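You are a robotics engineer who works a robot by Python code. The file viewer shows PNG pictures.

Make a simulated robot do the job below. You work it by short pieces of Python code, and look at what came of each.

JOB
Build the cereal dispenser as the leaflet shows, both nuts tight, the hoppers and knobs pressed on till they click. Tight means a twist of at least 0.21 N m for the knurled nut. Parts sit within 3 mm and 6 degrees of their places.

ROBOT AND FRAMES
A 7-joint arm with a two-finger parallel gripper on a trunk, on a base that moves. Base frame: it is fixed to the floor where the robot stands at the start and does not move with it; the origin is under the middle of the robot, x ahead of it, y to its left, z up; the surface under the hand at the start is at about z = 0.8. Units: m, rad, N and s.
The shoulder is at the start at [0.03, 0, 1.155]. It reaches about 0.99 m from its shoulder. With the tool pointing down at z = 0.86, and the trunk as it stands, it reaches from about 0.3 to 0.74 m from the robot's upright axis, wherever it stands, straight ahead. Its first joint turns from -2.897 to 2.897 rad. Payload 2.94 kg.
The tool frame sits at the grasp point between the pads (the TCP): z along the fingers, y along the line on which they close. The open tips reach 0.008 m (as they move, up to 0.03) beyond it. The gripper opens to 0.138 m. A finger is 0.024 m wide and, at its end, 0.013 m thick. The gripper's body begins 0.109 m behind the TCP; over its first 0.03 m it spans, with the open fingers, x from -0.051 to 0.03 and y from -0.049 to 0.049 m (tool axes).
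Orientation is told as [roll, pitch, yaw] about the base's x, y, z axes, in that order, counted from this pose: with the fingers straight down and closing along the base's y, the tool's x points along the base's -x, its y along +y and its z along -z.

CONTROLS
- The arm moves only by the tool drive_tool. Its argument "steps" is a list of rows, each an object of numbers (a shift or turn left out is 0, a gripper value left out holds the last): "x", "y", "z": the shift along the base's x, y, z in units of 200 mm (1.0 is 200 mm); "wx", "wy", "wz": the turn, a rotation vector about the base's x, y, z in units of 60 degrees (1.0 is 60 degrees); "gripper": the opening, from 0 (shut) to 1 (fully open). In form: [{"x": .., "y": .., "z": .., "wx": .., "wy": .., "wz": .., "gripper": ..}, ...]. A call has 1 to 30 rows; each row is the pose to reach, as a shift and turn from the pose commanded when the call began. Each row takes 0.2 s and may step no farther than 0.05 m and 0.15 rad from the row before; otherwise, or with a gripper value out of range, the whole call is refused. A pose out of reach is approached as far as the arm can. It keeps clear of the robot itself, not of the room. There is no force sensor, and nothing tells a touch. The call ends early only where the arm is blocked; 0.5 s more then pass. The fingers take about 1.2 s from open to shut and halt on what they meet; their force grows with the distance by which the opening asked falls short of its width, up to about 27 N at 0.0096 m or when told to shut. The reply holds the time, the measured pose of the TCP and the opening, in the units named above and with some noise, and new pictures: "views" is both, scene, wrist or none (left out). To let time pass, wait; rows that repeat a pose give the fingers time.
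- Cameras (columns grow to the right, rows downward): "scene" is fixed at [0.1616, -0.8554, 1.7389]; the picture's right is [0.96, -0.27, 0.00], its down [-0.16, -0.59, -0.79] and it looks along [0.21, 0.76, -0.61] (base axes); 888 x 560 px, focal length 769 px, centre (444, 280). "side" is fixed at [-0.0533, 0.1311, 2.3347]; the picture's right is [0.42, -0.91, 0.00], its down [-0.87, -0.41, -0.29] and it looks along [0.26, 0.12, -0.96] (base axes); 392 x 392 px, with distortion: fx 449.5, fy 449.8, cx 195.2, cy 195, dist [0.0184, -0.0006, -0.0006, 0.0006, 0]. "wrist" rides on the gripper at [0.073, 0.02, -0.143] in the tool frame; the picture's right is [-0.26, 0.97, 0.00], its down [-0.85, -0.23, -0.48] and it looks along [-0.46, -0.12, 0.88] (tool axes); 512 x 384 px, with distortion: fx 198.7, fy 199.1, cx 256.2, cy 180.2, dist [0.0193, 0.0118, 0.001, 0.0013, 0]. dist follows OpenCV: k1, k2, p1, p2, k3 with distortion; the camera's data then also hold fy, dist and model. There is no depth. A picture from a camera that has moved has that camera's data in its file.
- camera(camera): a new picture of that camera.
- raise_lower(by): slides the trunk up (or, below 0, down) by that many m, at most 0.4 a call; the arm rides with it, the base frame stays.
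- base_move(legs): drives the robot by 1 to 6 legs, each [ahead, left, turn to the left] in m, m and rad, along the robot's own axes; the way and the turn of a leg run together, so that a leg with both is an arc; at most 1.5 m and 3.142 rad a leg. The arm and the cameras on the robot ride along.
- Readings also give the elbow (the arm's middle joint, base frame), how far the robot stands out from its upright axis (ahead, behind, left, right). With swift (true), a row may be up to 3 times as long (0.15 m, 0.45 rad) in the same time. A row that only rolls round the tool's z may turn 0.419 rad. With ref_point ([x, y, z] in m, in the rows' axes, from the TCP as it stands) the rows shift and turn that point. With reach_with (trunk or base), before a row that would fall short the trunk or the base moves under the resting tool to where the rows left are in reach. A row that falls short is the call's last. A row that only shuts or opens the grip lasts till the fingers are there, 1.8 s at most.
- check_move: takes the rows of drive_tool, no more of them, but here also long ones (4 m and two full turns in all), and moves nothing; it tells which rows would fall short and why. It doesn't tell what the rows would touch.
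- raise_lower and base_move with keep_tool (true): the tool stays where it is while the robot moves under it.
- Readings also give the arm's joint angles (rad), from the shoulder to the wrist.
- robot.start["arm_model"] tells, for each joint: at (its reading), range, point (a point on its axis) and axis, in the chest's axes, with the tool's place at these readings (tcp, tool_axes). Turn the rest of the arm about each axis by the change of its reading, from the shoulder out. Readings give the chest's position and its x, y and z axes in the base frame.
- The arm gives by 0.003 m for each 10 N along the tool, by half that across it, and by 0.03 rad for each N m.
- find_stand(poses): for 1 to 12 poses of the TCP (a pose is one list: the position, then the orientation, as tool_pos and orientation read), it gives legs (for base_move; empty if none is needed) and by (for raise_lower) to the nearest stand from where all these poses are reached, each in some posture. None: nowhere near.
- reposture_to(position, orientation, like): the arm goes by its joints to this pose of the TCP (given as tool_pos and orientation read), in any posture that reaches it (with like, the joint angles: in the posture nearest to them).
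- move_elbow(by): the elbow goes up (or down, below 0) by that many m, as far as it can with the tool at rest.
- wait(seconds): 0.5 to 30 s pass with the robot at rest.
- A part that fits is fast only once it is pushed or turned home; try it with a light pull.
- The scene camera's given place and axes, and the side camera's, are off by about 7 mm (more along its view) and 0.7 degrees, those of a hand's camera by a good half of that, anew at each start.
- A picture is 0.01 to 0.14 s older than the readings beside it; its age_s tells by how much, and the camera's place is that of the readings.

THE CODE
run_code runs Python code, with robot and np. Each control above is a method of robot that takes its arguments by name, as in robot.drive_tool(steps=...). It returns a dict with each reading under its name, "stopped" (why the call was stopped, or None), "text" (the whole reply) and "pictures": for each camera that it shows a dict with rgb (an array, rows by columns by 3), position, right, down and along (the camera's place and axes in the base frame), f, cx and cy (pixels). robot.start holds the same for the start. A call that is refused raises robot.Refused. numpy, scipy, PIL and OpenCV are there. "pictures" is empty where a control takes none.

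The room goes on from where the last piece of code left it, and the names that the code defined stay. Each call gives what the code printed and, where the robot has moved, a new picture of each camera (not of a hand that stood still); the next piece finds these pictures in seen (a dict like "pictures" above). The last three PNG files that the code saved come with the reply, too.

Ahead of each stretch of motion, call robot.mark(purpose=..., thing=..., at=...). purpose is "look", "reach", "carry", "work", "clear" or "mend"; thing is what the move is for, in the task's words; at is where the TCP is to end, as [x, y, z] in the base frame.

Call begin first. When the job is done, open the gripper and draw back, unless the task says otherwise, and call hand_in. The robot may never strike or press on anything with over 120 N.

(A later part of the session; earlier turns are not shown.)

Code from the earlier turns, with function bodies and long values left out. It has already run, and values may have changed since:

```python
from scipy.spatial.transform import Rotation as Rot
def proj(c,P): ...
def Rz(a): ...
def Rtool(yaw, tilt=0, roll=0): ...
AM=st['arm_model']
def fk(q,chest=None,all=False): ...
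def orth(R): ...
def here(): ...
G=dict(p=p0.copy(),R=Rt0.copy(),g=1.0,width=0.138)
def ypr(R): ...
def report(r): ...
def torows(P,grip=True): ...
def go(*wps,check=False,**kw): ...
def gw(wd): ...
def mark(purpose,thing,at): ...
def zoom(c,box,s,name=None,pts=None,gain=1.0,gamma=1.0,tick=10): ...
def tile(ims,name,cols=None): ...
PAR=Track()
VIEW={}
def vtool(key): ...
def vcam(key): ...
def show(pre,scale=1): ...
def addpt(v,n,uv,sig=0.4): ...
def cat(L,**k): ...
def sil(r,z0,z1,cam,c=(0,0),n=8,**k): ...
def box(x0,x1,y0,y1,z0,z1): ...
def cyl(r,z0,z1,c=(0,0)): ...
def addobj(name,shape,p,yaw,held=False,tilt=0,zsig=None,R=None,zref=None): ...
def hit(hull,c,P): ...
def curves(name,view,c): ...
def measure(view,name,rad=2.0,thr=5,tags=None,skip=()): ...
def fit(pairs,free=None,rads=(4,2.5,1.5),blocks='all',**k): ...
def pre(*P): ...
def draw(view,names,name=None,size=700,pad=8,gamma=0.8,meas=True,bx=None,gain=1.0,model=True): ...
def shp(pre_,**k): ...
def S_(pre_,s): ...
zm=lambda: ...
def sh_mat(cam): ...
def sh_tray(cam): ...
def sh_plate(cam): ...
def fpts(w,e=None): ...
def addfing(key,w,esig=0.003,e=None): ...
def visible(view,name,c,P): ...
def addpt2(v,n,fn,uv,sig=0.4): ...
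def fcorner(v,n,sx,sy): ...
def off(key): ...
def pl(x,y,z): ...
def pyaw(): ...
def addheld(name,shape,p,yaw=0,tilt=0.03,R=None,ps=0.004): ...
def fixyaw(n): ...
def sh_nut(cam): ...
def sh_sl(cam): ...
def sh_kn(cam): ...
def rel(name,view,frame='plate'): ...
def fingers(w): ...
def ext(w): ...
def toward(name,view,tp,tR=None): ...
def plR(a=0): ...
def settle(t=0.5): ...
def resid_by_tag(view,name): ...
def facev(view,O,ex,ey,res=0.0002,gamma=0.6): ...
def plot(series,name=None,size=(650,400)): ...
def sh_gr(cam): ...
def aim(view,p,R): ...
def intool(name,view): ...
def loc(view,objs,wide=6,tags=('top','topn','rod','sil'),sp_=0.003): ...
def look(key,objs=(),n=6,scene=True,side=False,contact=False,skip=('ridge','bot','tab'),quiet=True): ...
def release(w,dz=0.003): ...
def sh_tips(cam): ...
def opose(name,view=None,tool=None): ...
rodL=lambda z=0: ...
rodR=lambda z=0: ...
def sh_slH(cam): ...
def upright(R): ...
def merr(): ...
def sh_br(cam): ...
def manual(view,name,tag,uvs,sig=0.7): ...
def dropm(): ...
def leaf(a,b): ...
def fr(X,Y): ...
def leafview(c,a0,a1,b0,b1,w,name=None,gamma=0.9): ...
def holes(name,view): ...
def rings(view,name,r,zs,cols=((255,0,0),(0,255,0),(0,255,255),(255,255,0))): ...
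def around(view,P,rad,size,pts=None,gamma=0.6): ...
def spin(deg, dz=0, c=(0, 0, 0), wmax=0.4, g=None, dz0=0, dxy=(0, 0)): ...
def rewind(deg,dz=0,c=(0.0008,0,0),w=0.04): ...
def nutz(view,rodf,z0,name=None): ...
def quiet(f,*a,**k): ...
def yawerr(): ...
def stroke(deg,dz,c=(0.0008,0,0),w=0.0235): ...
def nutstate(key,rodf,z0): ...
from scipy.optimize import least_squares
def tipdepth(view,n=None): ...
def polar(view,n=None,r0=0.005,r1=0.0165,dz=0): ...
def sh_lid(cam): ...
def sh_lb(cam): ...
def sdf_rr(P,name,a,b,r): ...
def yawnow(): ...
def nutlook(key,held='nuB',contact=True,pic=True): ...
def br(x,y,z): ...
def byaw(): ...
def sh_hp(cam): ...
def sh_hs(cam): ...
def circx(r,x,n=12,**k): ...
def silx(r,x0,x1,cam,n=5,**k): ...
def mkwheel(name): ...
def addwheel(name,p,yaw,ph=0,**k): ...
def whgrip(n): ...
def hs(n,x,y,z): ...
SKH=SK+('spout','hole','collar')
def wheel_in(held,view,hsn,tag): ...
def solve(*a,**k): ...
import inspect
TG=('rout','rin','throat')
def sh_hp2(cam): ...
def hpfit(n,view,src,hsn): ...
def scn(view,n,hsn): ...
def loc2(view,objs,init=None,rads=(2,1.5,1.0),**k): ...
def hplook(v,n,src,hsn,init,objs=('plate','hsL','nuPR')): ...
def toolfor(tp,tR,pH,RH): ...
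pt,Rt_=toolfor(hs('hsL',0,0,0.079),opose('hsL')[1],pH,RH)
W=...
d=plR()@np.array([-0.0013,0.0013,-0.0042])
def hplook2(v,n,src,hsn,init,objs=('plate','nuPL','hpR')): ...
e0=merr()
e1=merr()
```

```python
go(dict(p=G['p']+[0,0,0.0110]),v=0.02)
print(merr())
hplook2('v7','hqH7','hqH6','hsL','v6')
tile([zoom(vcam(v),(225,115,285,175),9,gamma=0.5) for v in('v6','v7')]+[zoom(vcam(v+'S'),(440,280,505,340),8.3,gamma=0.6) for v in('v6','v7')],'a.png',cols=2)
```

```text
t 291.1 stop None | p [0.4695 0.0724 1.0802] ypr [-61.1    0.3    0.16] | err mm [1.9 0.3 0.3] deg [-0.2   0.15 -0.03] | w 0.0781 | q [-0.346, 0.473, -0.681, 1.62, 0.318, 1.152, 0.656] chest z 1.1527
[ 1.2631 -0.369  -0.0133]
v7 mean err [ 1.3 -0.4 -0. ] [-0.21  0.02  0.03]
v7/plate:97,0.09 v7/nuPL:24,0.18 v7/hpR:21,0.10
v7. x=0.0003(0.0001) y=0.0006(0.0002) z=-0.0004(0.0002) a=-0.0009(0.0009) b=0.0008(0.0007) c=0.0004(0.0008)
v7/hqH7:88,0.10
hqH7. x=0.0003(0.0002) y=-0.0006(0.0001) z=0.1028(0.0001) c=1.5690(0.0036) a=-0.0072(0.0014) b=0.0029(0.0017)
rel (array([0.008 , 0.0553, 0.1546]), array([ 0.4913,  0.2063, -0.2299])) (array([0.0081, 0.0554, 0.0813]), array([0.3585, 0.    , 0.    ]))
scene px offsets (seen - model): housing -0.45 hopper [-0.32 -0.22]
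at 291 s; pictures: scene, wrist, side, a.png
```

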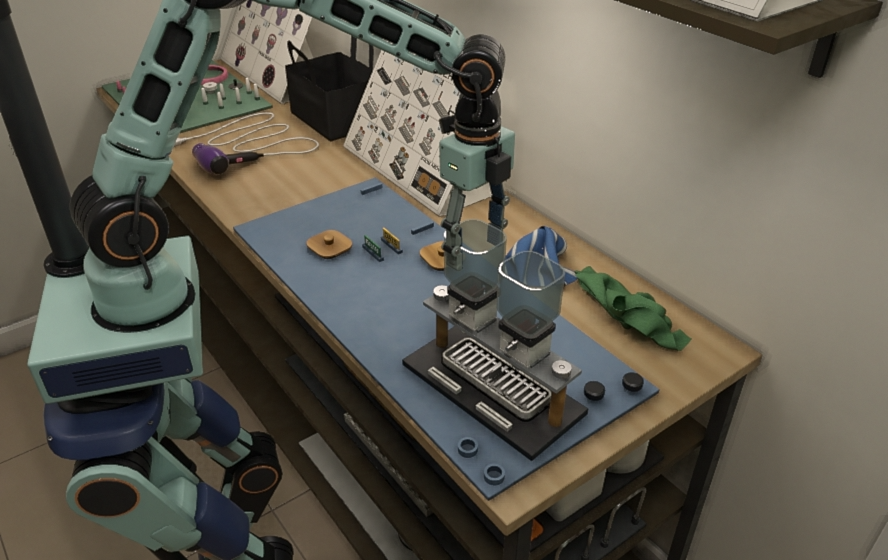

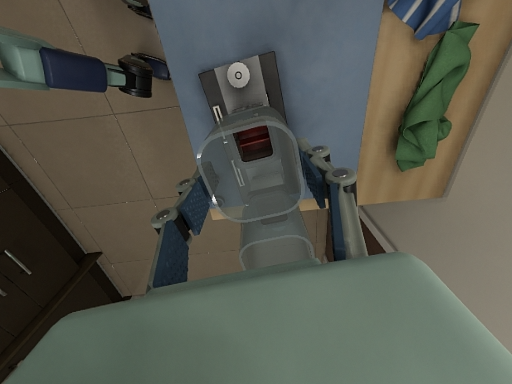

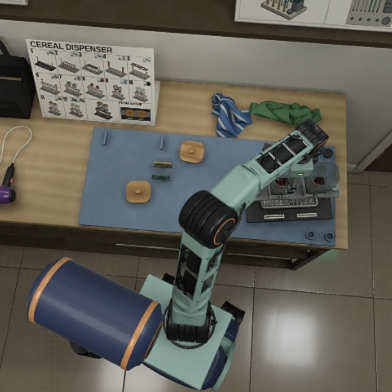

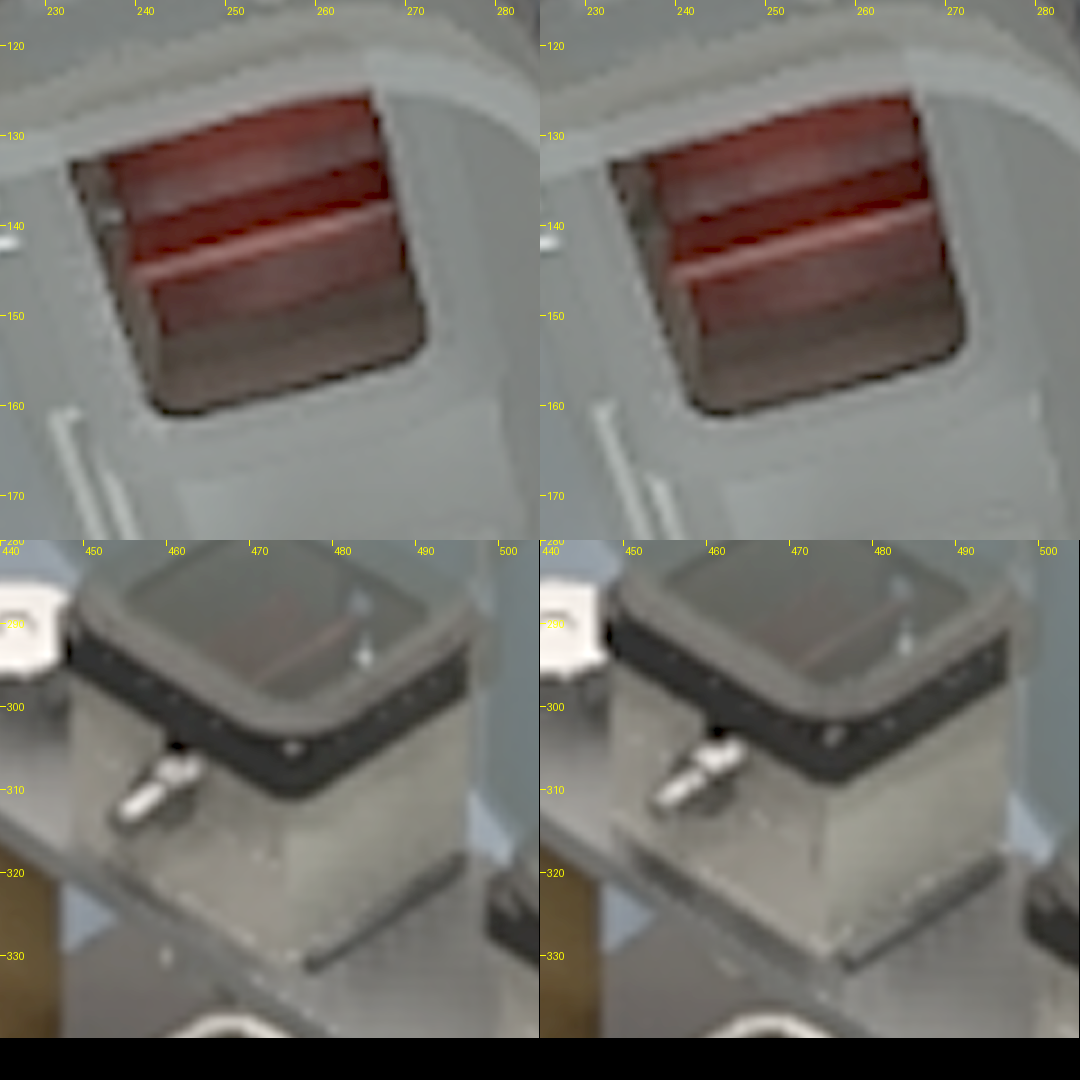

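```python
print(G['last']['text'])
am=robot.start['arm_model']
print(am)
print(opose('kn1'),opose('kn2'),rel('kn1','v4')[0],rel('kn2','v4')[0])
show('mat');show('MAT');show('BR.');show('HS.');show('WH');show('brP')
```

```text
time_s: 291.1
tool_pos: [0.4686, 0.0714, 1.0799]
orientation: [0.005, -0.006, -1.065]
grip_width: 0.0781
joint angles: [-0.346, 0.473, -0.681, 1.62, 0.318, 1.152, 0.656]
elbow: [0.1535, 0.1976, 1.464]
joints allow a turn about the tool's z of: [2.967, -4.014]
trunk travel left (down, up): [-0.375, 0.079]
robot x, y, heading: [-0.0601, 0.156, 0.002]
stands out: [0.584, 0.283, 0.283, 0.283]
chest position: [-0.0586, 0.1522, 1.1527]
chest axes: [[1.0, 0.0, -0.0003], [0.0, 1.0, 0.0], [0.0003, 0.0, 1.0]]
{'at': [-0.92729, 0.12217, -0.26407, 1.88321, 0.03508, 1.14075, 0.65031], 'range': [[-2.86234, 2.86234], [-1.46608, 2.05949], [-2.56563, 2.56563], [0.03491, 2.56563], [-2.86234, 2.86234], [-2.00713, 2.00713], [-3.00197, 3.00197]], 'point': [[0.03, 0.0, -0.14], [0.03, 0.0, 0.0], [0.0379, 0.0105, 0.1072], [0.0831, 0.0559, 0.3533], [0.1748, 0.1272, 0.3377], [0.3469, 0.2582, 0.2384], [0.3469, 0.2582, 0.1684]], 'axis': [[0.0, 0.0, -1.0], [-0.8, 0.6, 0.0], [0.0731, 0.0975, 0.9926], [-0.6168, 0.7865, -0.0318], [0.7233, 0.5504, -0.417], [-0.6055, 0.7958, 0.0001], [-0.0001, 0.0001, -1.0]], 'slides': [False, False, False, False, False, False, False], 'tcp': [0.3469, 0.2582, -0.0336], 'tool_axes': [[-1.0, -0.0001, 0.0001], [-0.0001, 1.0, 0.0001], [-0.0001, 0.0001, -1.0]]}
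(array([ 0.6446, -0.0432,  0.8094]), array([[1., 0., 0.],
       [0., 1., 0.],
       [0., 0., 1.]])) (array([ 0.715 , -0.0418,  0.8094]), array([[1., 0., 0.],
       [0., 1., 0.],
       [0., 0., 1.]])) [ 0.1076 -0.1294 -0.0127] [ 0.1702 -0.1616 -0.0127]
mat .x=0.4274(0.0002) .y=0.2923(0.0002) .z=0.0000(0.0000) .c=0.3573(0.0006) .a=0.0000(0.0000) .b=0.0000(0.0000)
MAT .a=0.1872(0.0001) .b=0.4436(0.0003)
BR. a=0.0298(0.0000) b=0.1439(0.0001) t=0.0062(0.0002) hy=0.1280(0.0001) hr=0.0047(0.0000) gy=0.0560(0.0000) gr=0.0225(0.0000) ry=0.0290(0.0030) rl=0.0200(0.0030)
HS. a=0.0260(0.0000) b=0.0289(0.0000) h=0.0790(0.0000) t=0.0040(0.0000) sw=0.0045(0.0001) sw2=0.0044(0.0001) sd=0.0294(0.0030) sd2=0.0294(0.0030) zb=0.0239(0.0002) sr=0.0217(0.0002) t2=0.0039(0.0000)
WH .R=0.0209(0.0001) .L=0.0201(0.0001) .t=0.0003(0.0003) .ar=0.0036(0.0001) .xl=0.0420(0.0002) .xs=0.0305(0.0002) .xc=0.0295(0.0030) .cr=0.0060(0.0010) .cw=0.0015(0.0005)
brP .x=0.4955(0.0002) .y=0.0227(0.0002) .z=0.9265(0.0004) .c=0.4935(0.0008) .a=0.0000(0.0000) .b=0.0000(0.0000)
at 291 s; pictures: none, as the robot has not moved
```

```python
RNG=np.array(AM['range'])
def ik(p,R,chest,q0,wq=0.02):
    def f(q):
        pp,RR=fk(q,chest);return np.r_[(pp-p)*10,Rot.from_matrix(orth(RR)@R.T).as_rotvec()*2,(q-q0)*wq]
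    q=np.clip(q0,RNG[:,0]+1e-3,RNG[:,1]-1e-3)
    s=least_squares(f,q,bounds=(RNG[:,0],RNG[:,1]));return s.x,np.linalg.norm(s.fun[:6])
def stand(n,s):
    a=PAR['mat.c'];return np.array([n*np.cos(a)-s*np.sin(a),n*np.sin(a)+s*np.cos(a)])
for s_ in(-0.42,-0.48,-0.55):
    b=stand(-0.02,s_);ch=(np.r_[b,1.155],np.eye(3));print('stand',s_,b)
    for nm in('kn1','kn2'):
        p=opose(nm)[0]+[0,0,0.033];q,e=ik(p,Rtool(130),ch,np.array([-0.7,0.9,0,1.1,0,1.1,-1.5]));pts=fk(q,ch,True)[2];print(nm,q.round(2),round(e,3),'elbow',pts[3].round(2))
    for Y in(-0.056,0.056):
        for X in(-0.11,-0.05):
            for nm,R in(('top',Rtool(pyaw()+180,-90)),('bot',Rtool(pyaw(),90))):
                q,e=ik(pl(X,Y,0.135),R,ch,np.array([-1.4,0.6,0,2.2,-1.2,1.2,-1.5 if nm=='top' else 1.5]))
                q2,e2=ik(pl(X,Y,0.135),R,ch,np.array([-1.4,0.6,0,2.2,1.2,-1.2,1.5 if nm=='top' else -1.5]))
                print(Y,X,nm,q.round(2),round(e,3),'|',q2.round(2),round(e2,3),'elbow',fk(q,ch,True)[2][3].round(2))
b=stand(-0.02,-0.48);t=np.linspace(0,2*np.pi,60)
cD=dict(seen['side']);cS=dict(seen['scene'])
P=np.vstack([np.c_[b[0]+0.3*np.cos(t),b[1]+0.3*np.sin(t),0*t+z] for z in(0,)])
zoom(cD,(0,100,392,392),2.5,'a.png',[(proj(cD,P),(255,0,255))],gamma=0.6,tick=50)
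c=vcam('v7');zoom(c,(0,0,512,384),2,'b.png',[(proj(c,P),(255,0,255))],gamma=0.5,tick=50)
```

```text
stand -0.42 [ 0.1282 -0.4005]
kn1 [-0.62  0.99  0.02  1.31 -0.02  0.84 -1.62] 0.0 elbow [ 0.42 -0.21  1.32]
kn2 [-0.57  1.17  0.01  0.94 -0.02  1.03 -1.69] 0.0 elbow [ 0.45 -0.22  1.27]
-0.056 -0.11 top [-1.4   1.14  0.04  2.54 -2.13  1.91  0.43] 0.001 | [-0.85  1.05  0.49  2.57  0.73 -2.01  3.  ] 0.416 elbow [ 0.21 -0.06  1.27]
-0.056 -0.11 bot [-0.85  1.05  0.5   2.57 -2.41  2.01  3.  ] 0.417 | [-1.28  1.15  0.13  2.54  0.96 -2.01  0.36] 0.001 elbow [ 0.36 -0.14  1.31]
-0.056 -0.05 top [-1.23  1.08  0.01  2.46 -2.36  1.87  0.27] 0.001 | [-0.77  1.09  0.39  2.48  0.51 -2.01  3.  ] 0.156 elbow [ 0.27 -0.09  1.29]
-0.056 -0.05 bot [-0.77  1.09  0.39  2.48 -2.63  2.01  3.  ] 0.157 | [-1.07  1.1   0.14  2.46  0.7  -1.97  0.15] 0.001 elbow [ 0.39 -0.16  1.29]
0.056 -0.11 top [-1.62  1.04  0.06  2.31 -1.97  1.7   0.17] 0.001 | [-1.14  1.11  0.5   2.31  0.92 -2.01  3.  ] 0.15 elbow [ 0.14 -0.07  1.31]
0.056 -0.11 bot [-1.14  1.11  0.5   2.31 -2.22  2.01  3.  ] 0.15 | [-1.49  1.06  0.17  2.31  1.11 -1.8   0.12] 0.001 elbow [ 0.28 -0.09  1.29]
0.056 -0.05 top [-1.46  1.04  0.04  2.23 -2.14  1.67  0.09] 0.001 | [-1.08  1.11  0.4   2.23  0.78 -1.94  3.  ] 0.001 elbow [ 0.19 -0.07  1.31]
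0.056 -0.05 bot [-1.08  1.11  0.4   2.23 -2.36  1.94  3.  ] 0.001 | [-1.34  1.05  0.16  2.23  0.93 -1.76  0.02] 0.001 elbow [ 0.3  -0.1   1.29]
stand -0.48 [ 0.1492 -0.4567]
kn1 [-0.72  1.04  0.01  1.2  -0.02  0.89 -1.53] 0.0 elbow [ 0.43 -0.24  1.31]
kn2 [-0.65  1.23  0.01  0.82 -0.01  1.1  -1.61] 0.0 elbow [ 0.46 -0.24  1.24]
-0.056 -0.11 top [-1.51  1.07  0.06  2.42 -2.07  1.79  0.28] 0.001 | [-0.99  1.08  0.5   2.45  0.81 -2.01  3.  ] 0.257 elbow [ 0.2  -0.12  1.3 ]
-0.056 -0.11 bot [-0.99  1.08  0.5   2.45 -2.33  2.01  3.  ] 0.257 | [-1.37  1.08  0.17  2.42  1.02 -1.89  0.22] 0.001 elbow [ 0.35 -0.17  1.3 ]
-0.056 -0.05 top [-1.34  1.05  0.03  2.33 -2.26  1.75  0.17] 0.001 | [-0.92  1.13  0.41  2.34  0.63 -2.01  3.  ] 0.02 elbow [ 0.25 -0.14  1.31]
-0.056 -0.05 bot [-0.92  1.13  0.41  2.34 -2.51  2.01  3.  ] 0.02 | [-1.21  1.06  0.15  2.33  0.82 -1.84  0.08] 0.001 elbow [ 0.37 -0.18  1.28]
0.056 -0.11 top [-1.68  1.04  0.05  2.14 -1.93  1.62  0.02] 0.001 | [-1.3   1.12  0.43  2.14  0.99 -1.94  3.  ] 0.001 elbow [ 0.14 -0.13  1.31]
0.056 -0.11 bot [-1.3   1.12  0.43  2.14 -2.15  1.94  3.  ] 0.001 | [-1.55  1.05  0.18  2.14  1.14 -1.73 -0.02] 0.0 elbow [ 0.26 -0.13  1.28]
0.056 -0.05 top [-1.55  1.05  0.03  2.07 -2.08  1.58 -0.04] 0.001 | [-1.33  1.07  0.25  2.07  0.94 -1.74  3.  ] 0.001 elbow [ 0.19 -0.13  1.31]
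0.056 -0.05 bot [-1.33  1.07  0.25  2.07 -2.2   1.74  3.  ] 0.001 | [-1.42  1.06  0.16  2.07  1.   -1.68 -0.1 ] 0.0 elbow [ 0.25 -0.13  1.3 ]
stand -0.55 [ 0.1736 -0.5223]
kn1 [-0.82  1.13  0.01  1.03 -0.01  0.99 -1.44] 0.0 elbow [ 0.43 -0.27  1.28]
kn2 [-0.75  1.36  0.01  0.54 -0.01  1.24 -1.51] 0.001 elbow [ 0.47 -0.28  1.2 ]
-0.056 -0.11 top [-1.6   1.04  0.05  2.25 -2.01  1.67  0.11] 0.001 | [-1.15  1.13  0.48  2.25  0.88 -2.01  3.  ] 0.039 elbow [ 0.19 -0.19  1.31]
-0.056 -0.11 bot [-1.15  1.13  0.48  2.25 -2.26  2.01  3.  ] 0.039 | [-1.47  1.05  0.17  2.25  1.08 -1.77  0.06] 0.001 elbow [ 0.33 -0.21  1.28]
-0.056 -0.05 top [-1.46  1.04  0.03  2.16 -2.16  1.63  0.03] 0.001 | [-1.15  1.09  0.33  2.16  0.81 -1.84  3.  ] 0.001 elbow [ 0.24 -0.2   1.31]
-0.056 -0.05 bot [-1.15  1.09  0.33  2.16 -2.33  1.84  3.  ] 0.001 | [-1.33  1.05  0.16  2.16  0.91 -1.72 -0.03] 0.001 elbow [ 0.33 -0.21  1.29]
0.056 -0.11 top [-1.74  1.07  0.02  1.93 -1.88  1.54 -0.14] 0.001 | [-1.59  1.08  0.19  1.93  1.16 -1.67  2.95] 0.0 elbow [ 0.15 -0.2   1.3 ]
0.056 -0.11 bot [-1.73  1.07  0.03  1.93 -1.89  1.55  2.99] 0.001 | [-1.6   1.08  0.17  1.93  1.17 -1.66 -0.19] 0.0 elbow [ 0.15 -0.19  1.3 ]
0.056 -0.05 top [-1.63  1.08 -0.    1.85 -2.    1.48 -0.18] 0.001 | [-1.47  1.1   0.18  1.85  1.04 -1.61  2.89] 0.0 elbow [ 0.18 -0.19  1.29]
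0.056 -0.05 bot [-1.62  1.08  0.02  1.85 -2.01  1.5   2.95] 0.001 | [-1.49  1.09  0.16  1.85  1.05 -1.59 -0.24] 0.0 elbow [ 0.19 -0.19  1.29]
at 291 s; pictures: a.png, b.png
```

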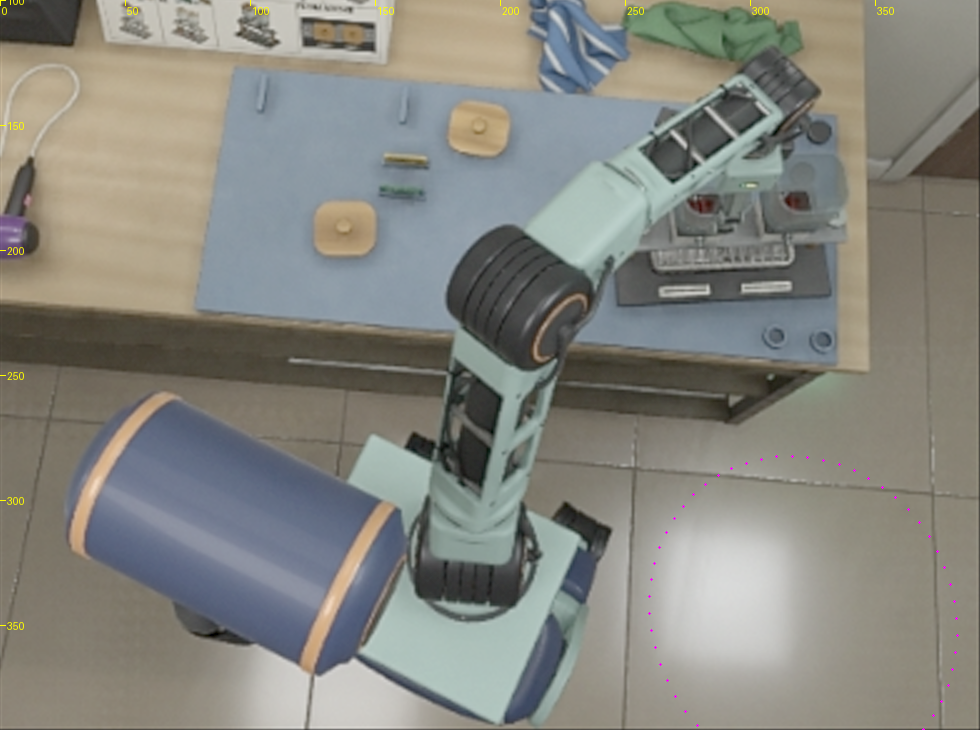

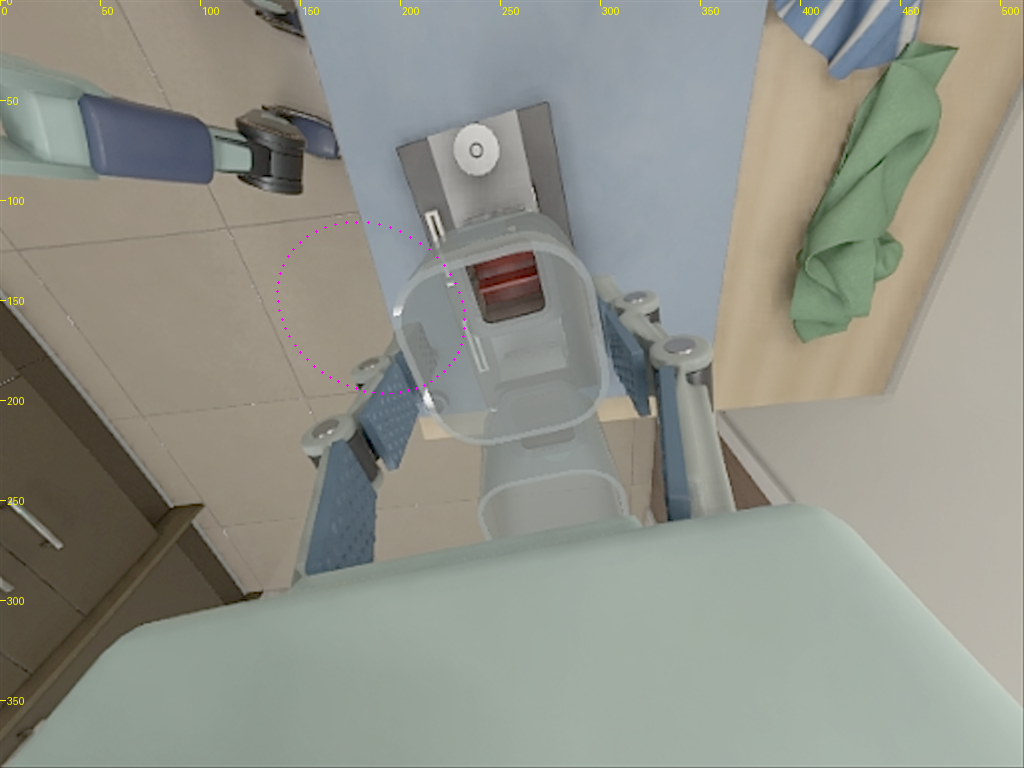

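```python
go(dict(p=G['p']-[0,0,0.0046]),v=0.02)
print(merr())
hplook2('v8','hqH8','hqH7','hsL','v7')
p_,R_=opose('hqH8','v8');addobj('hpL','hopper2',p_,pyaw()+0.45,zsig=0.001)
mark('clear','hopper',G['p']+[0,0,0.075])
release(0.102,0.0006)
go(dict(p=G['p']+[0,0,0.075]),v=0.15)
look('v9',['plate'],skip=SKH+('under','vert','slotw','foot','cvert','rim'))
loc2('v9',['plate','nuPL','nuPR'],init='v8',rads=(3,2,1.2))
fit([('v9','hpL'),('v9','hpR')],free=pre('hpL','hpR'),tags=TG,thr=2.0,rads=(2,1.2),blocks=None)
print(rel('hpL','v9'),rel('hpR','v9'))
draw('v9',['hpL','hpR','plate'],'a.png',size=1000)
```

```text
t 291.7 stop None | p [0.4688 0.0728 1.0752] ypr [-61.09   0.22   0.35] | err mm [ 1.2  0.7 -0.2] deg [-0.04  0.03 -0.02] | w 0.0781 | q [-0.342, 0.478, -0.677, 1.625, 0.323, 1.143, 0.653] chest z 1.1528
[ 0.9339 -0.1974  0.4876]
v8 mean err [ 0.9 -0.2  0.5] [-0.09 -0.06  0.03]
v8/plate:97,0.08 v8/nuPL:24,0.17 v8/hpR:18,0.12
v8. x=0.0006(0.0001) y=0.0003(0.0002) z=-0.0001(0.0002) a=-0.0015(0.0009) b=0.0013(0.0007) c=-0.0001(0.0008)
v8/hqH8:88,0.10
hqH8. x=0.0003(0.0002) y=-0.0006(0.0001) z=0.1028(0.0001) c=1.5688(0.0036) a=-0.0074(0.0013) b=0.0027(0.0017)
rel (array([0.0081, 0.0552, 0.1508]), array([ 0.4604,  0.1336, -0.1943])) (array([0.0081, 0.0554, 0.0813]), array([0.3585, 0.    , 0.    ]))
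scene px offsets (seen - model): housing -0.25 hopper [-0.26 -0.51]
t 292.4 stop None | p [0.4689 0.0728 1.0753] ypr [-61.08   0.21   0.36] | err mm [ 1.2  0.7 -0.7] deg [-0.03  0.02 -0.01] | w 0.1021 | q [-0.342, 0.478, -0.677, 1.625, 0.323, 1.143, 0.653] chest z 1.1527
t 293.8 stop None | p [0.467  0.0723 1.1519] ypr [-61.15   0.25   0.34] | err mm [-0.7  0.2  1. ] deg [-0.07  0.02 -0.08] | w 0.1021 | q [-0.346, 0.414, -0.695, 1.487, 0.269, 1.328, 0.696] chest z 1.1527
v9 mean err [-0.1 -0.3  0.8] [-0.13 -0.06 -0.02]
v9/plate:103,0.07 v9/nuPL:24,0.11 v9/nuPR:22,0.26
v9. x=0.0004(0.0004) y=-0.0000(0.0004) z=-0.0006(0.0005) a=-0.0019(0.0012) b=-0.0001(0.0012) c=0.0004(0.0009)
v9/hpL:94,0.09 v9/hpR:91,0.10
(array([0.0078, 0.0554, 0.1504]), array([0.6091, 0.    , 0.    ])) (array([ 0.0072, -0.0559,  0.1508]), array([-0.1833,  0.    ,  0.    ]))
at 294 s; pictures: scene, wrist, side, a.png
```

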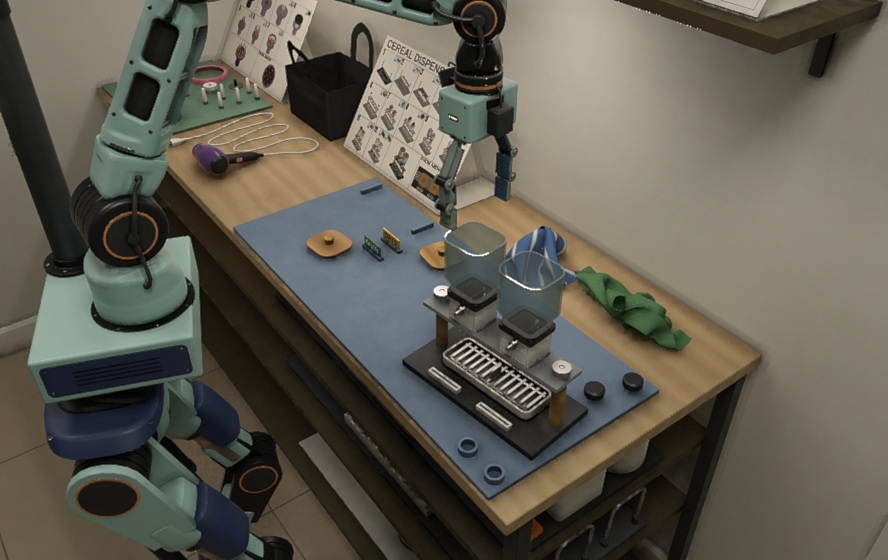

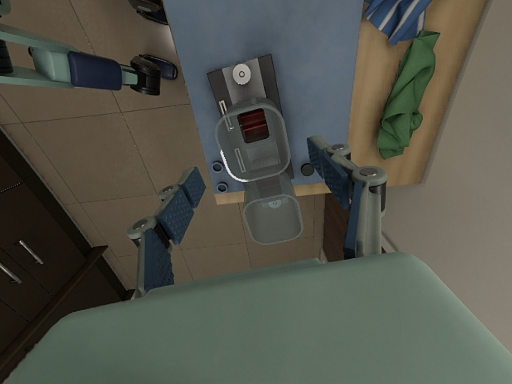

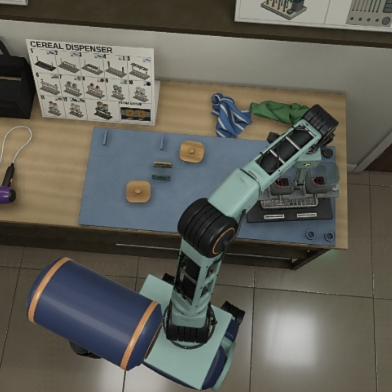

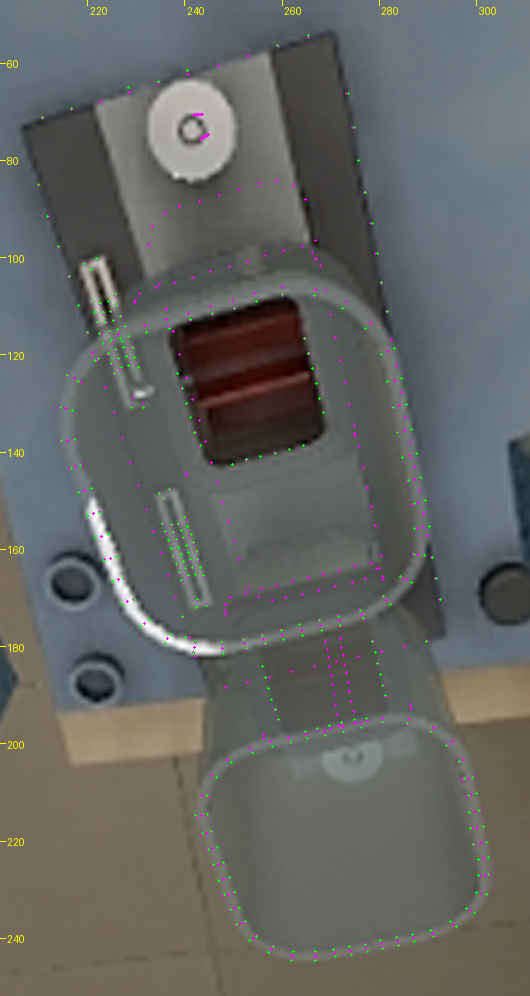

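```python
b=stand(-0.015,-0.51);rx,ry,rh=G['last']['robot x, y, heading']
d=Rz(-np.degrees(rh))[:2,:2]@(b-[rx,ry]);print(b,d)
pk=opose('kn1')[0]+[0,0,0.033]
mark('reach','knob',pk)
r=robot.base_move(legs=[[float(d[0]),float(d[1]),0.0]],keep_tool=True)
print(r['text']);G['last']=r
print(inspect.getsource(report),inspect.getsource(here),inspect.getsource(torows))
```

```text
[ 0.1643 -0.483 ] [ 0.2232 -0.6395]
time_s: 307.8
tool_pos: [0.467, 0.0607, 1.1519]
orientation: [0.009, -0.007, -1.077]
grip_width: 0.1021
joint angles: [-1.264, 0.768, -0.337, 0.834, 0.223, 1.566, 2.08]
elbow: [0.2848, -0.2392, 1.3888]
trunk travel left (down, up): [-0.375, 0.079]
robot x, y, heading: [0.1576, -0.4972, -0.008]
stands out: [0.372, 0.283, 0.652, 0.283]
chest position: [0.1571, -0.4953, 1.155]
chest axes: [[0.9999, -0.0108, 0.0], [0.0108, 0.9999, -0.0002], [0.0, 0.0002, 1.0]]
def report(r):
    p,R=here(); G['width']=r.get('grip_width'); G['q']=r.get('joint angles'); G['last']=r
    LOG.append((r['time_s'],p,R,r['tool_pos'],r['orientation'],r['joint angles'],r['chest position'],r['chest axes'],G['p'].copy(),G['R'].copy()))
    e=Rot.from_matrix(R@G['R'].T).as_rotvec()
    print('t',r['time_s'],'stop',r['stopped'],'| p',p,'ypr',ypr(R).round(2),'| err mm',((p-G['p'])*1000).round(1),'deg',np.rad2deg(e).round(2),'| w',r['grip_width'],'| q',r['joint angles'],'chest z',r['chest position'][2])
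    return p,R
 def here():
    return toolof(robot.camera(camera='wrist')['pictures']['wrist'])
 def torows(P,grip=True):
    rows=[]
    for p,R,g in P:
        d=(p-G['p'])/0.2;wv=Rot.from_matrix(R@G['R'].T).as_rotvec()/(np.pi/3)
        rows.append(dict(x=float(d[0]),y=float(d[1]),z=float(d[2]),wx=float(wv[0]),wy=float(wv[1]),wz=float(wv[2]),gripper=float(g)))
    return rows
at 308 s; pictures: scene, wrist, side
```

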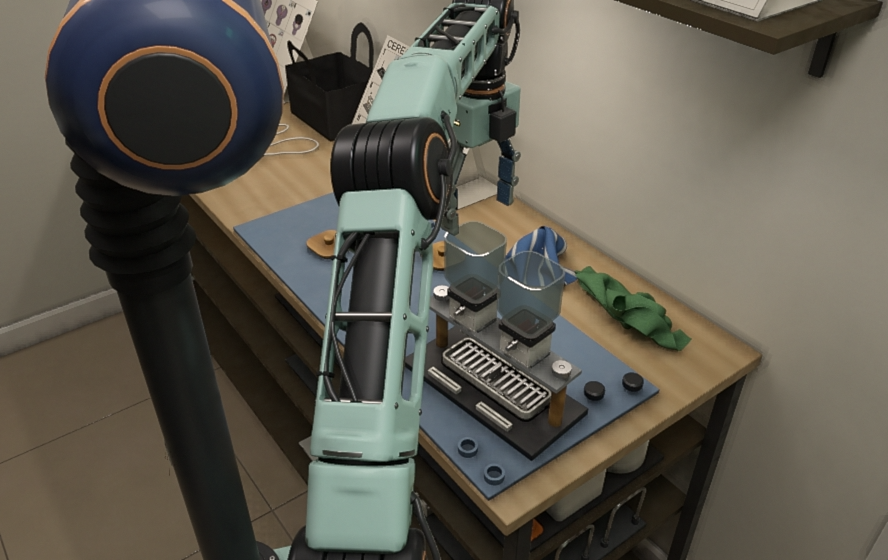

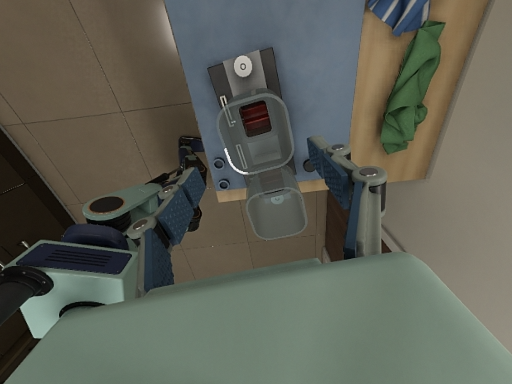

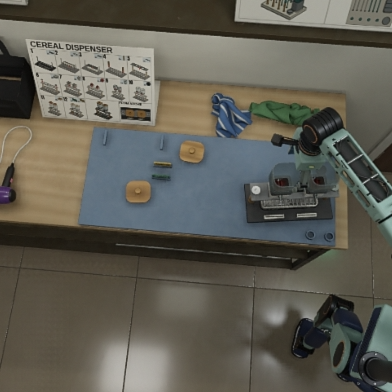

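```python
G['p'],G['R']=here();G['p']=G['p']+merr()/1000;G['q']=r['joint angles']
s=look('k0',['plate'],skip=SKH+('under','vert','slotw','foot','cvert','rim'))
loc('k0',['plate','nuPL','hpL','hpR'],wide=4,tags=('top','topn'))
tp,tR=vtool('k0');print(off('k0')[0],ypr(tR),ypr(G['R']))
G['R']=orth(tR+G['R'])
def chestnow():
    r=G['last'];return (np.array(r['chest position']),orth(np.array(r['chest axes']).T))
def simq(P,q0,verbose=True,step=1):
    ch=chestnow();q=np.array(q0,float);out=[]
    for i,(p,R,g) in enumerate(P):
        q,e=ik(p,R,ch,q,wq=0.01);pts=fk(q,ch,True)[2];out.append(q)
        if verbose and (i%step==0 or i==len(P)-1):print(i,'tcp',(plR().T@(p-pl(0,0,0))).round(3),'q',q.round(2),'e %.3f'%e,'d %.3f'%np.linalg.norm(pts[5]-pts[1]),'elb',(plR().T@(pts[3]-pl(0,0,0))).round(2))
    return q
print(plR().T@(chestnow()[0]+[0.03,0,0]-pl(0,0,0)))
```

```text
k0 mean err [-0.  0.  0.] [ 0.04 -0.06  0.13]
k0/plate:44,0.21
k0/plate:116,0.06 k0/nuPL:24,0.15 k0/hpL:94,0.07 k0/hpR:91,0.12
k0. x=0.0004(0.0001) y=0.0003(0.0001) z=-0.0015(0.0001) a=-0.0006(0.0005) b=0.0016(0.0004) c=-0.0001(0.0006)
[-0.0004 -0.0003  0.0015] [-61.6951   0.3806   0.3119] [-61.8171   0.3979   0.3368]
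[-0.5098 -0.3097  0.3328]
at 308 s; pictures: none, as the robot has not moved
```

```python
k1=opose('kn1')[0];psi=86.0
y0=ypr(G['R'])[0]
pa=k1+plR()@np.array([0.012,-0.012,0]);pa[2]=G['p'][2]-0.015
ph=k1+[0,0,0.085]
Ra=Rtool(psi-22)
W=(dict(p=pa,R=Ra,g=gw(0.058),b=0.05),dict(p=ph,R=Rtool(psi),v=0.18))
P=go(*W,check=True,w=0.66)
simq(P,G['q'],step=2)
```

```text
26 rows: every row is in reach
0 tcp [0.003 0.042 0.329] q [-1.25  0.77 -0.33  0.83  0.22  1.57  2.03] e 0.000 d 0.677 elb [-0.3  -0.13  0.57]
2 tcp [0.016 0.022 0.327] q [-1.2   0.76 -0.29  0.84  0.19  1.56  1.77] e 0.000 d 0.676 elb [-0.29 -0.14  0.57]
4 tcp [0.03  0.    0.326] q [-1.14  0.76 -0.25  0.84  0.16  1.55  1.48] e 0.000 d 0.676 elb [-0.29 -0.16  0.57]
6 tcp [ 0.044 -0.022  0.324] q [-1.08  0.76 -0.21  0.84  0.14  1.55  1.2 ] e 0.000 d 0.676 elb [-0.28 -0.17  0.57]
8 tcp [ 0.058 -0.044  0.322] q [-1.02  0.77 -0.16  0.82  0.11  1.55  0.91] e 0.000 d 0.678 elb [-0.27 -0.18  0.57]
10 tcp [ 0.072 -0.066  0.32 ] q [-0.95  0.79 -0.12  0.79  0.08  1.56  0.63] e 0.000 d 0.681 elb [-0.26 -0.19  0.56]
12 tcp [ 0.086 -0.088  0.319] q [-0.89  0.81 -0.08  0.76  0.06  1.57  0.34] e 0.000 d 0.685 elb [-0.25 -0.2   0.56]
14 tcp [ 0.099 -0.11   0.317] q [-0.84  0.84 -0.04  0.7   0.03  1.59  0.06] e 0.000 d 0.690 elb [-0.23 -0.22  0.55]
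16 tcp [ 0.113 -0.131  0.314] q [-0.79  0.88 -0.    0.64  0.    1.62 -0.23] e 0.000 d 0.696 elb [-0.22 -0.23  0.53]
18 tcp [ 0.118 -0.139  0.275] q [-0.76  0.88  0.03  0.76 -0.02  1.5  -0.41] e 0.000 d 0.685 elb [-0.22 -0.23  0.54]
20 tcp [ 0.114 -0.136  0.206] q [-0.76  0.89  0.05  0.94 -0.04  1.31 -0.5 ] e 0.000 d 0.664 elb [-0.22 -0.23  0.53]
22 tcp [ 0.111 -0.133  0.136] q [-0.75  0.94  0.07  1.04 -0.06  1.16 -0.6 ] e 0.000 d 0.650 elb [-0.21 -0.23  0.52]
24 tcp [ 0.108 -0.13   0.081] q [-0.75  1.01  0.08  1.08 -0.08  1.05 -0.67] e 0.000 d 0.644 elb [-0.2  -0.23  0.5 ]
25 tcp [ 0.108 -0.129  0.072] q [-0.75  1.02  0.08  1.08 -0.08  1.04 -0.68] e 0.000 d 0.643 elb [-0.2  -0.23  0.49]
at 308 s; pictures: scene, wrist, side
```

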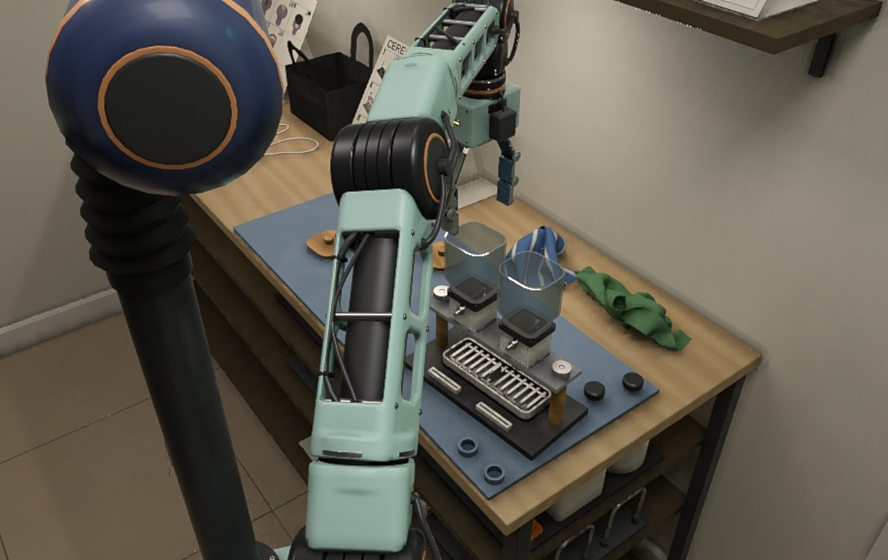

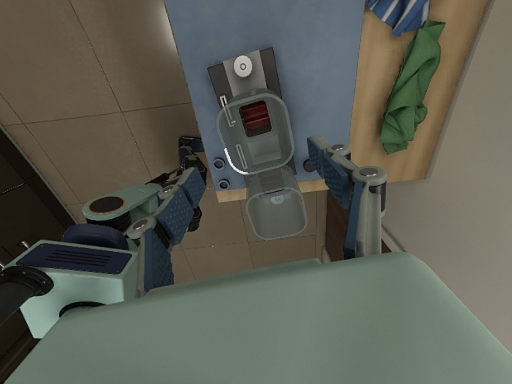

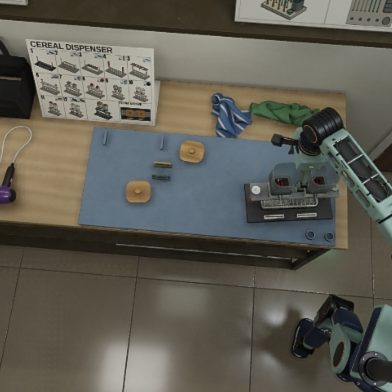

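```python
def edges(x0,x1,y0,y1,z0,z1,n=15):
    L=[];t=np.linspace(0,1,n)[:,None];C=box(x0,x1,y0,y1,z0,z1)
    for i in range(8):
        for j in range(i):
            if (np.abs(C[i]-C[j])>1e-9).sum()==1:L.append(C[i]+t*(C[j]-C[i]))
    return np.vstack(L)
E=edges(-.051,.03,-.049,.049,-.109,-.17);t=np.linspace(0,2*np.pi,40)
E2=np.vstack([np.c_[.045*np.cos(t),.045*np.sin(t),0*t+z] for z in(-.21,-.272)])
ims=[]
for v in('u9','v3','u2'):
    tp,tR=vtool(v);c=vcam(v+'S');uv=proj(c,E@tR.T+tp);uv2=proj(c,E2@tR.T+tp);m=uv.mean(0)
    ims.append(zoom(c,(m[0]-70,m[1]-110,m[0]+70,m[1]+90),4,None,[(uv,(255,0,255)),(uv2,(255,255,0))],gamma=0.6,tick=50))
tile(ims,'a.png',cols=3)
```

```text
at 308 s; pictures: a.png
```

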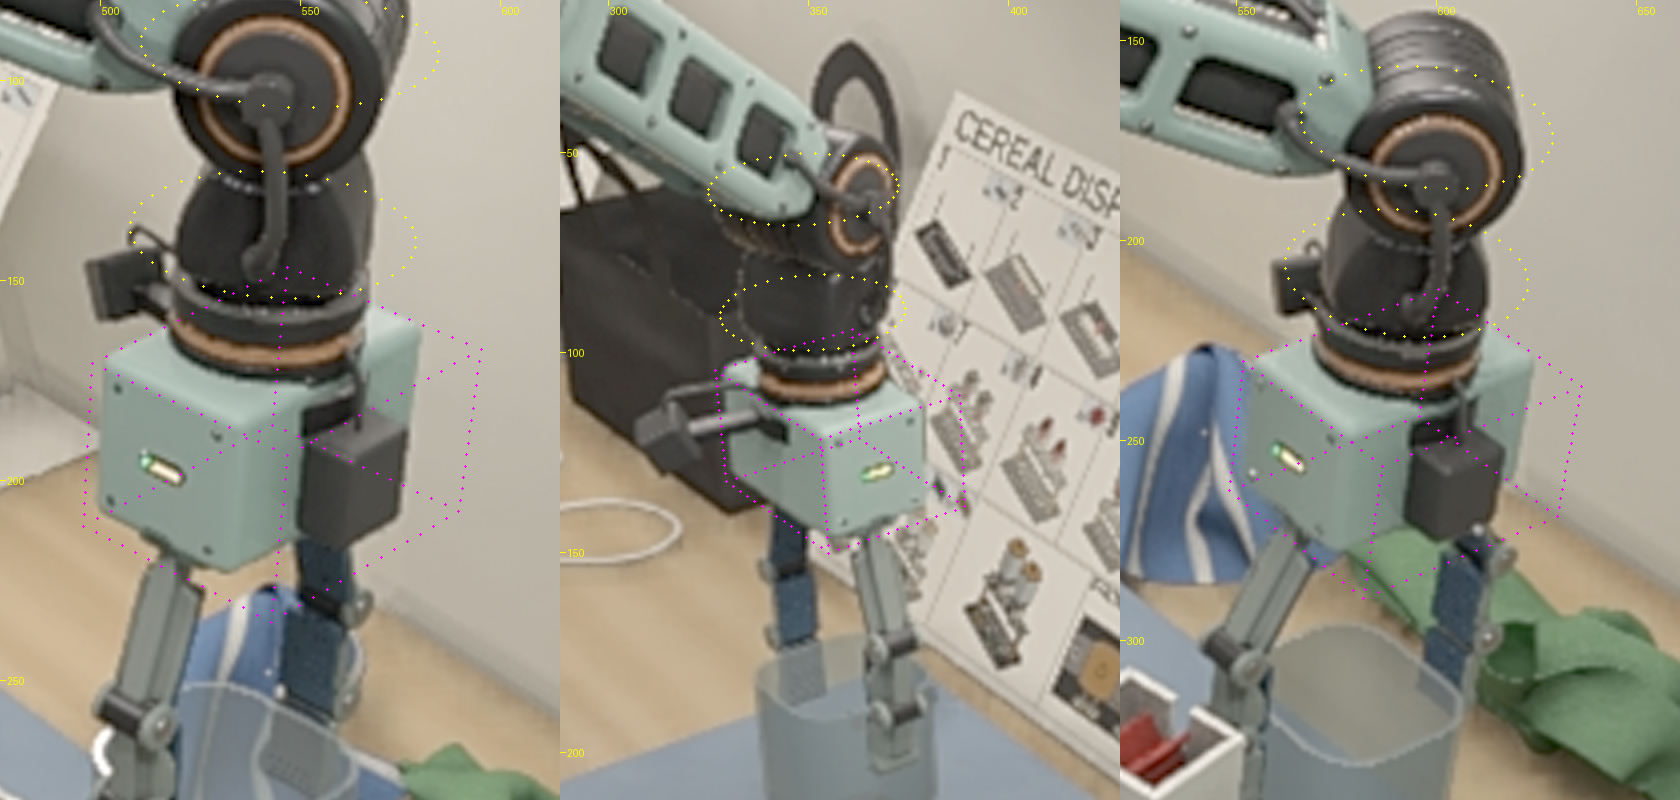

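```python
go(*W,w=0.66)
look('k1',['plate'],skip=SKH+('under','vert','slotw','foot','cvert','rim','throat'))
loc('k1',['plate','nuPR','trayP'],wide=4,tags=('top','topn'))
draw('k1',['kn1','kn2'],'a.png',pad=25,size=1000,gamma=0.5)
```

```text
t 313.3 stop None | p [ 0.6455 -0.0433  0.8935] ypr [85.67 -0.14  0.24] | err mm [ 0.9 -0.1 -0.9] deg [-0.12  0.25 -0.33] | w 0.0581 | q [-0.731, 1.018, 0.113, 1.089, -0.11, 1.047, -0.661] chest z 1.155
k1 mean err [-0.5 -1.2  0.1] [-0.19  0.29 -0.27]
k1/plate:24,0.08
k1/plate:26,0.33 k1/nuPR:24,0.24 k1/trayP:48,0.16
k1. x=-0.0002(0.0001) y=-0.0015(0.0001) z=0.0008(0.0002) a=-0.0032(0.0007) b=0.0013(0.0009) c=0.0018(0.0007)
at 313 s; pictures: scene, wrist, side, a.png
```

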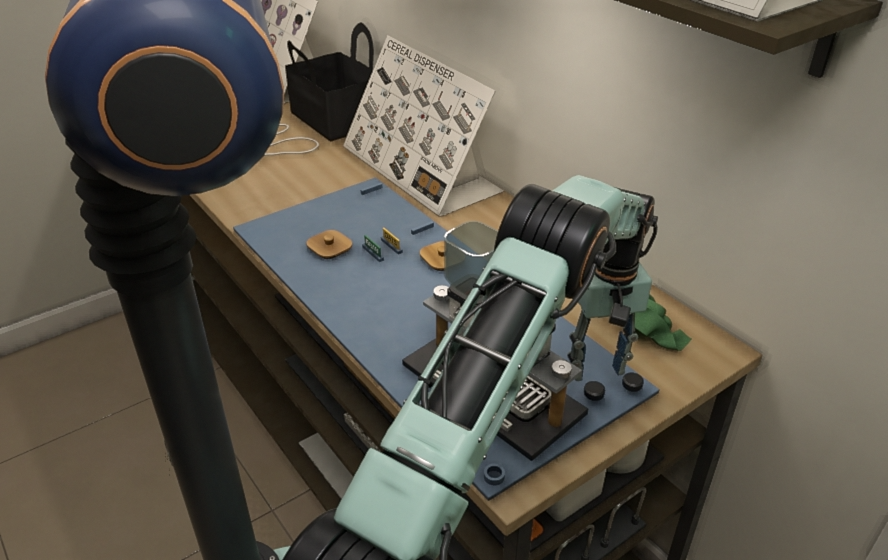

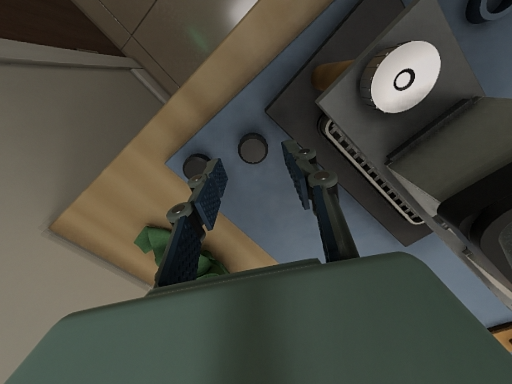

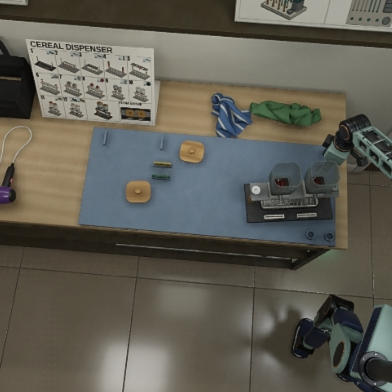

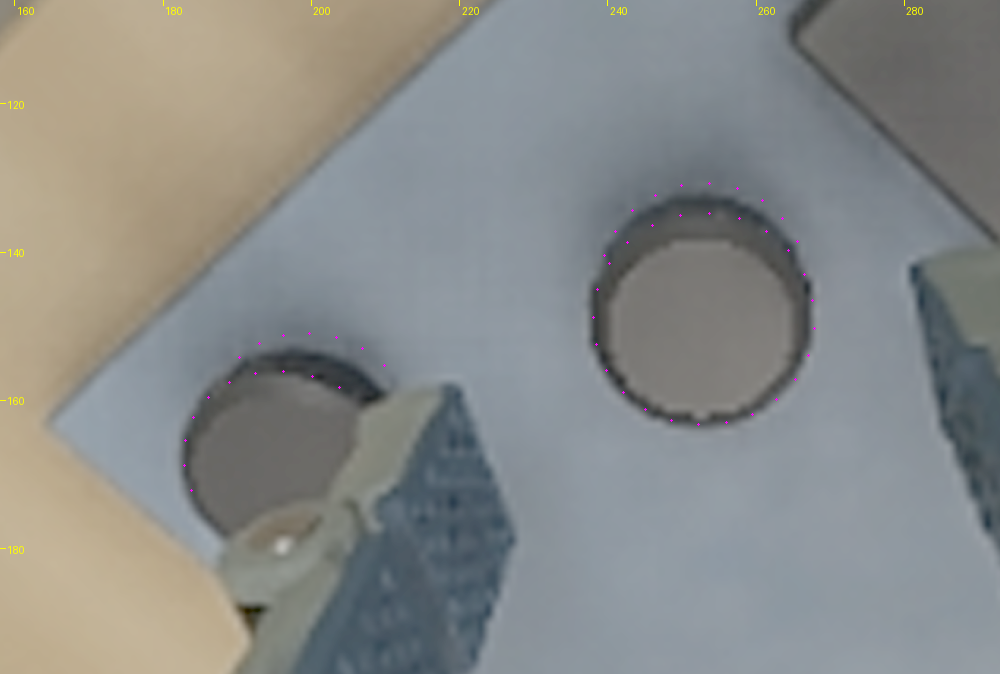

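```python
L=[]
for nm in('kn1','kn2'):
    P0=opose(nm)[0]+[0,0,0.01]
    for v,V in VIEW.items():
        if V['kind']!='wrist':continue
        c=vcam(v);d=P0-c['position'];uv=proj(c,P0[None])[0]
        if d@c['along']>0.05 and 15<uv[0]<497 and 15<uv[1]<260 and visible(v,nm,c,P0[None]+[0,0,0.01])[0]:
            L.append((round(np.degrees(np.arcsin(-d[2]/np.linalg.norm(d)))),round(float(d@c['along']),3),nm,v,uv.round()))
L.sort(key=lambda x:x[0])
for l in L[:30]:print(l)
seen_=set();sel=[]
for l in L:
    if (l[2],l[3][0]) not in seen_:seen_.add((l[2],l[3][0]));sel.append(l)
ims=[around(v,opose(nm)[0]+[0,0,0.01],max(12,6/dd),390,gamma=0.45) for _,dd,nm,v,_ in sel[:10]]+[around('k1S',opose(nm)[0]+[0,0,0.01],16,390,gamma=0.45) for nm in('kn1','kn2')]
print([(l[2],l[3]) for l in sel[:10]])
tile(ims,'d.png',cols=4)
```

```text
(30, 0.229, 'kn1', 'g2', array([ 16., 230.]))
(30, 0.229, 'kn1', 'g3', array([ 16., 229.]))
(32, 0.295, 'kn2', 'g1', array([ 77., 250.]))
(34, 0.313, 'kn2', 'b2', array([428., 229.]))
(35, 0.262, 'kn1', 'g1', array([ 51., 211.]))
(38, 0.272, 'kn2', 't4', array([378., 237.]))
(39, 0.312, 'kn1', 'a2', array([376., 232.]))
(39, 0.312, 'kn1', 'a3', array([376., 231.]))
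(40, 0.287, 'kn1', 'b2', array([409., 201.]))
(40, 0.424, 'kn1', 'm11', array([242., 259.]))
(40, 0.636, 'kn2', 'w0', array([193., 253.]))
(40, 0.354, 'kn2', 'b1', array([406., 212.]))
(41, 0.5, 'kn2', 'a5', array([271., 255.]))
(42, 0.603, 'kn1', 'w0', array([183., 238.]))
(43, 0.523, 'kn2', 'a4', array([271., 247.]))
(45, 0.475, 'kn1', 'a5', array([253., 239.]))
(46, 0.329, 'kn1', 'b1', array([388., 186.]))
(47, 0.498, 'kn1', 'a4', array([253., 232.]))
(50, 0.302, 'kn2', 'b6', array([344., 195.]))
(50, 0.401, 'kn2', 'h5', array([225., 218.]))
(53, 0.431, 'kn2', 'h4', array([226., 208.]))
(54, 0.345, 'kn2', 'n7', array([333., 182.]))
(54, 0.29, 'kn2', 'u2', array([302., 199.]))
(56, 0.289, 'kn1', 'u2', array([253., 199.]))
(57, 0.272, 'kn2', 'p6', array([110.,  83.]))
(59, 0.392, 'kn2', 'b5', array([323., 166.]))
(59, 0.288, 'kn2', 'p5', array([118.,  81.]))
(59, 0.337, 'kn2', 'u1', array([294., 182.]))
(60, 0.41, 'kn2', 'b4', array([321., 163.]))
(60, 0.287, 'kn2', 'n6', array([138., 108.]))
[('kn1', 'g2'), ('kn2', 'g1'), ('kn2', 'b2'), ('kn2', 't4'), ('kn1', 'a2'), ('kn1', 'b2'), ('kn1', 'm11'), ('kn2', 'w0'), ('kn2', 'a5'), ('kn1', 'w0')]
at 313 s; pictures: d.png
```

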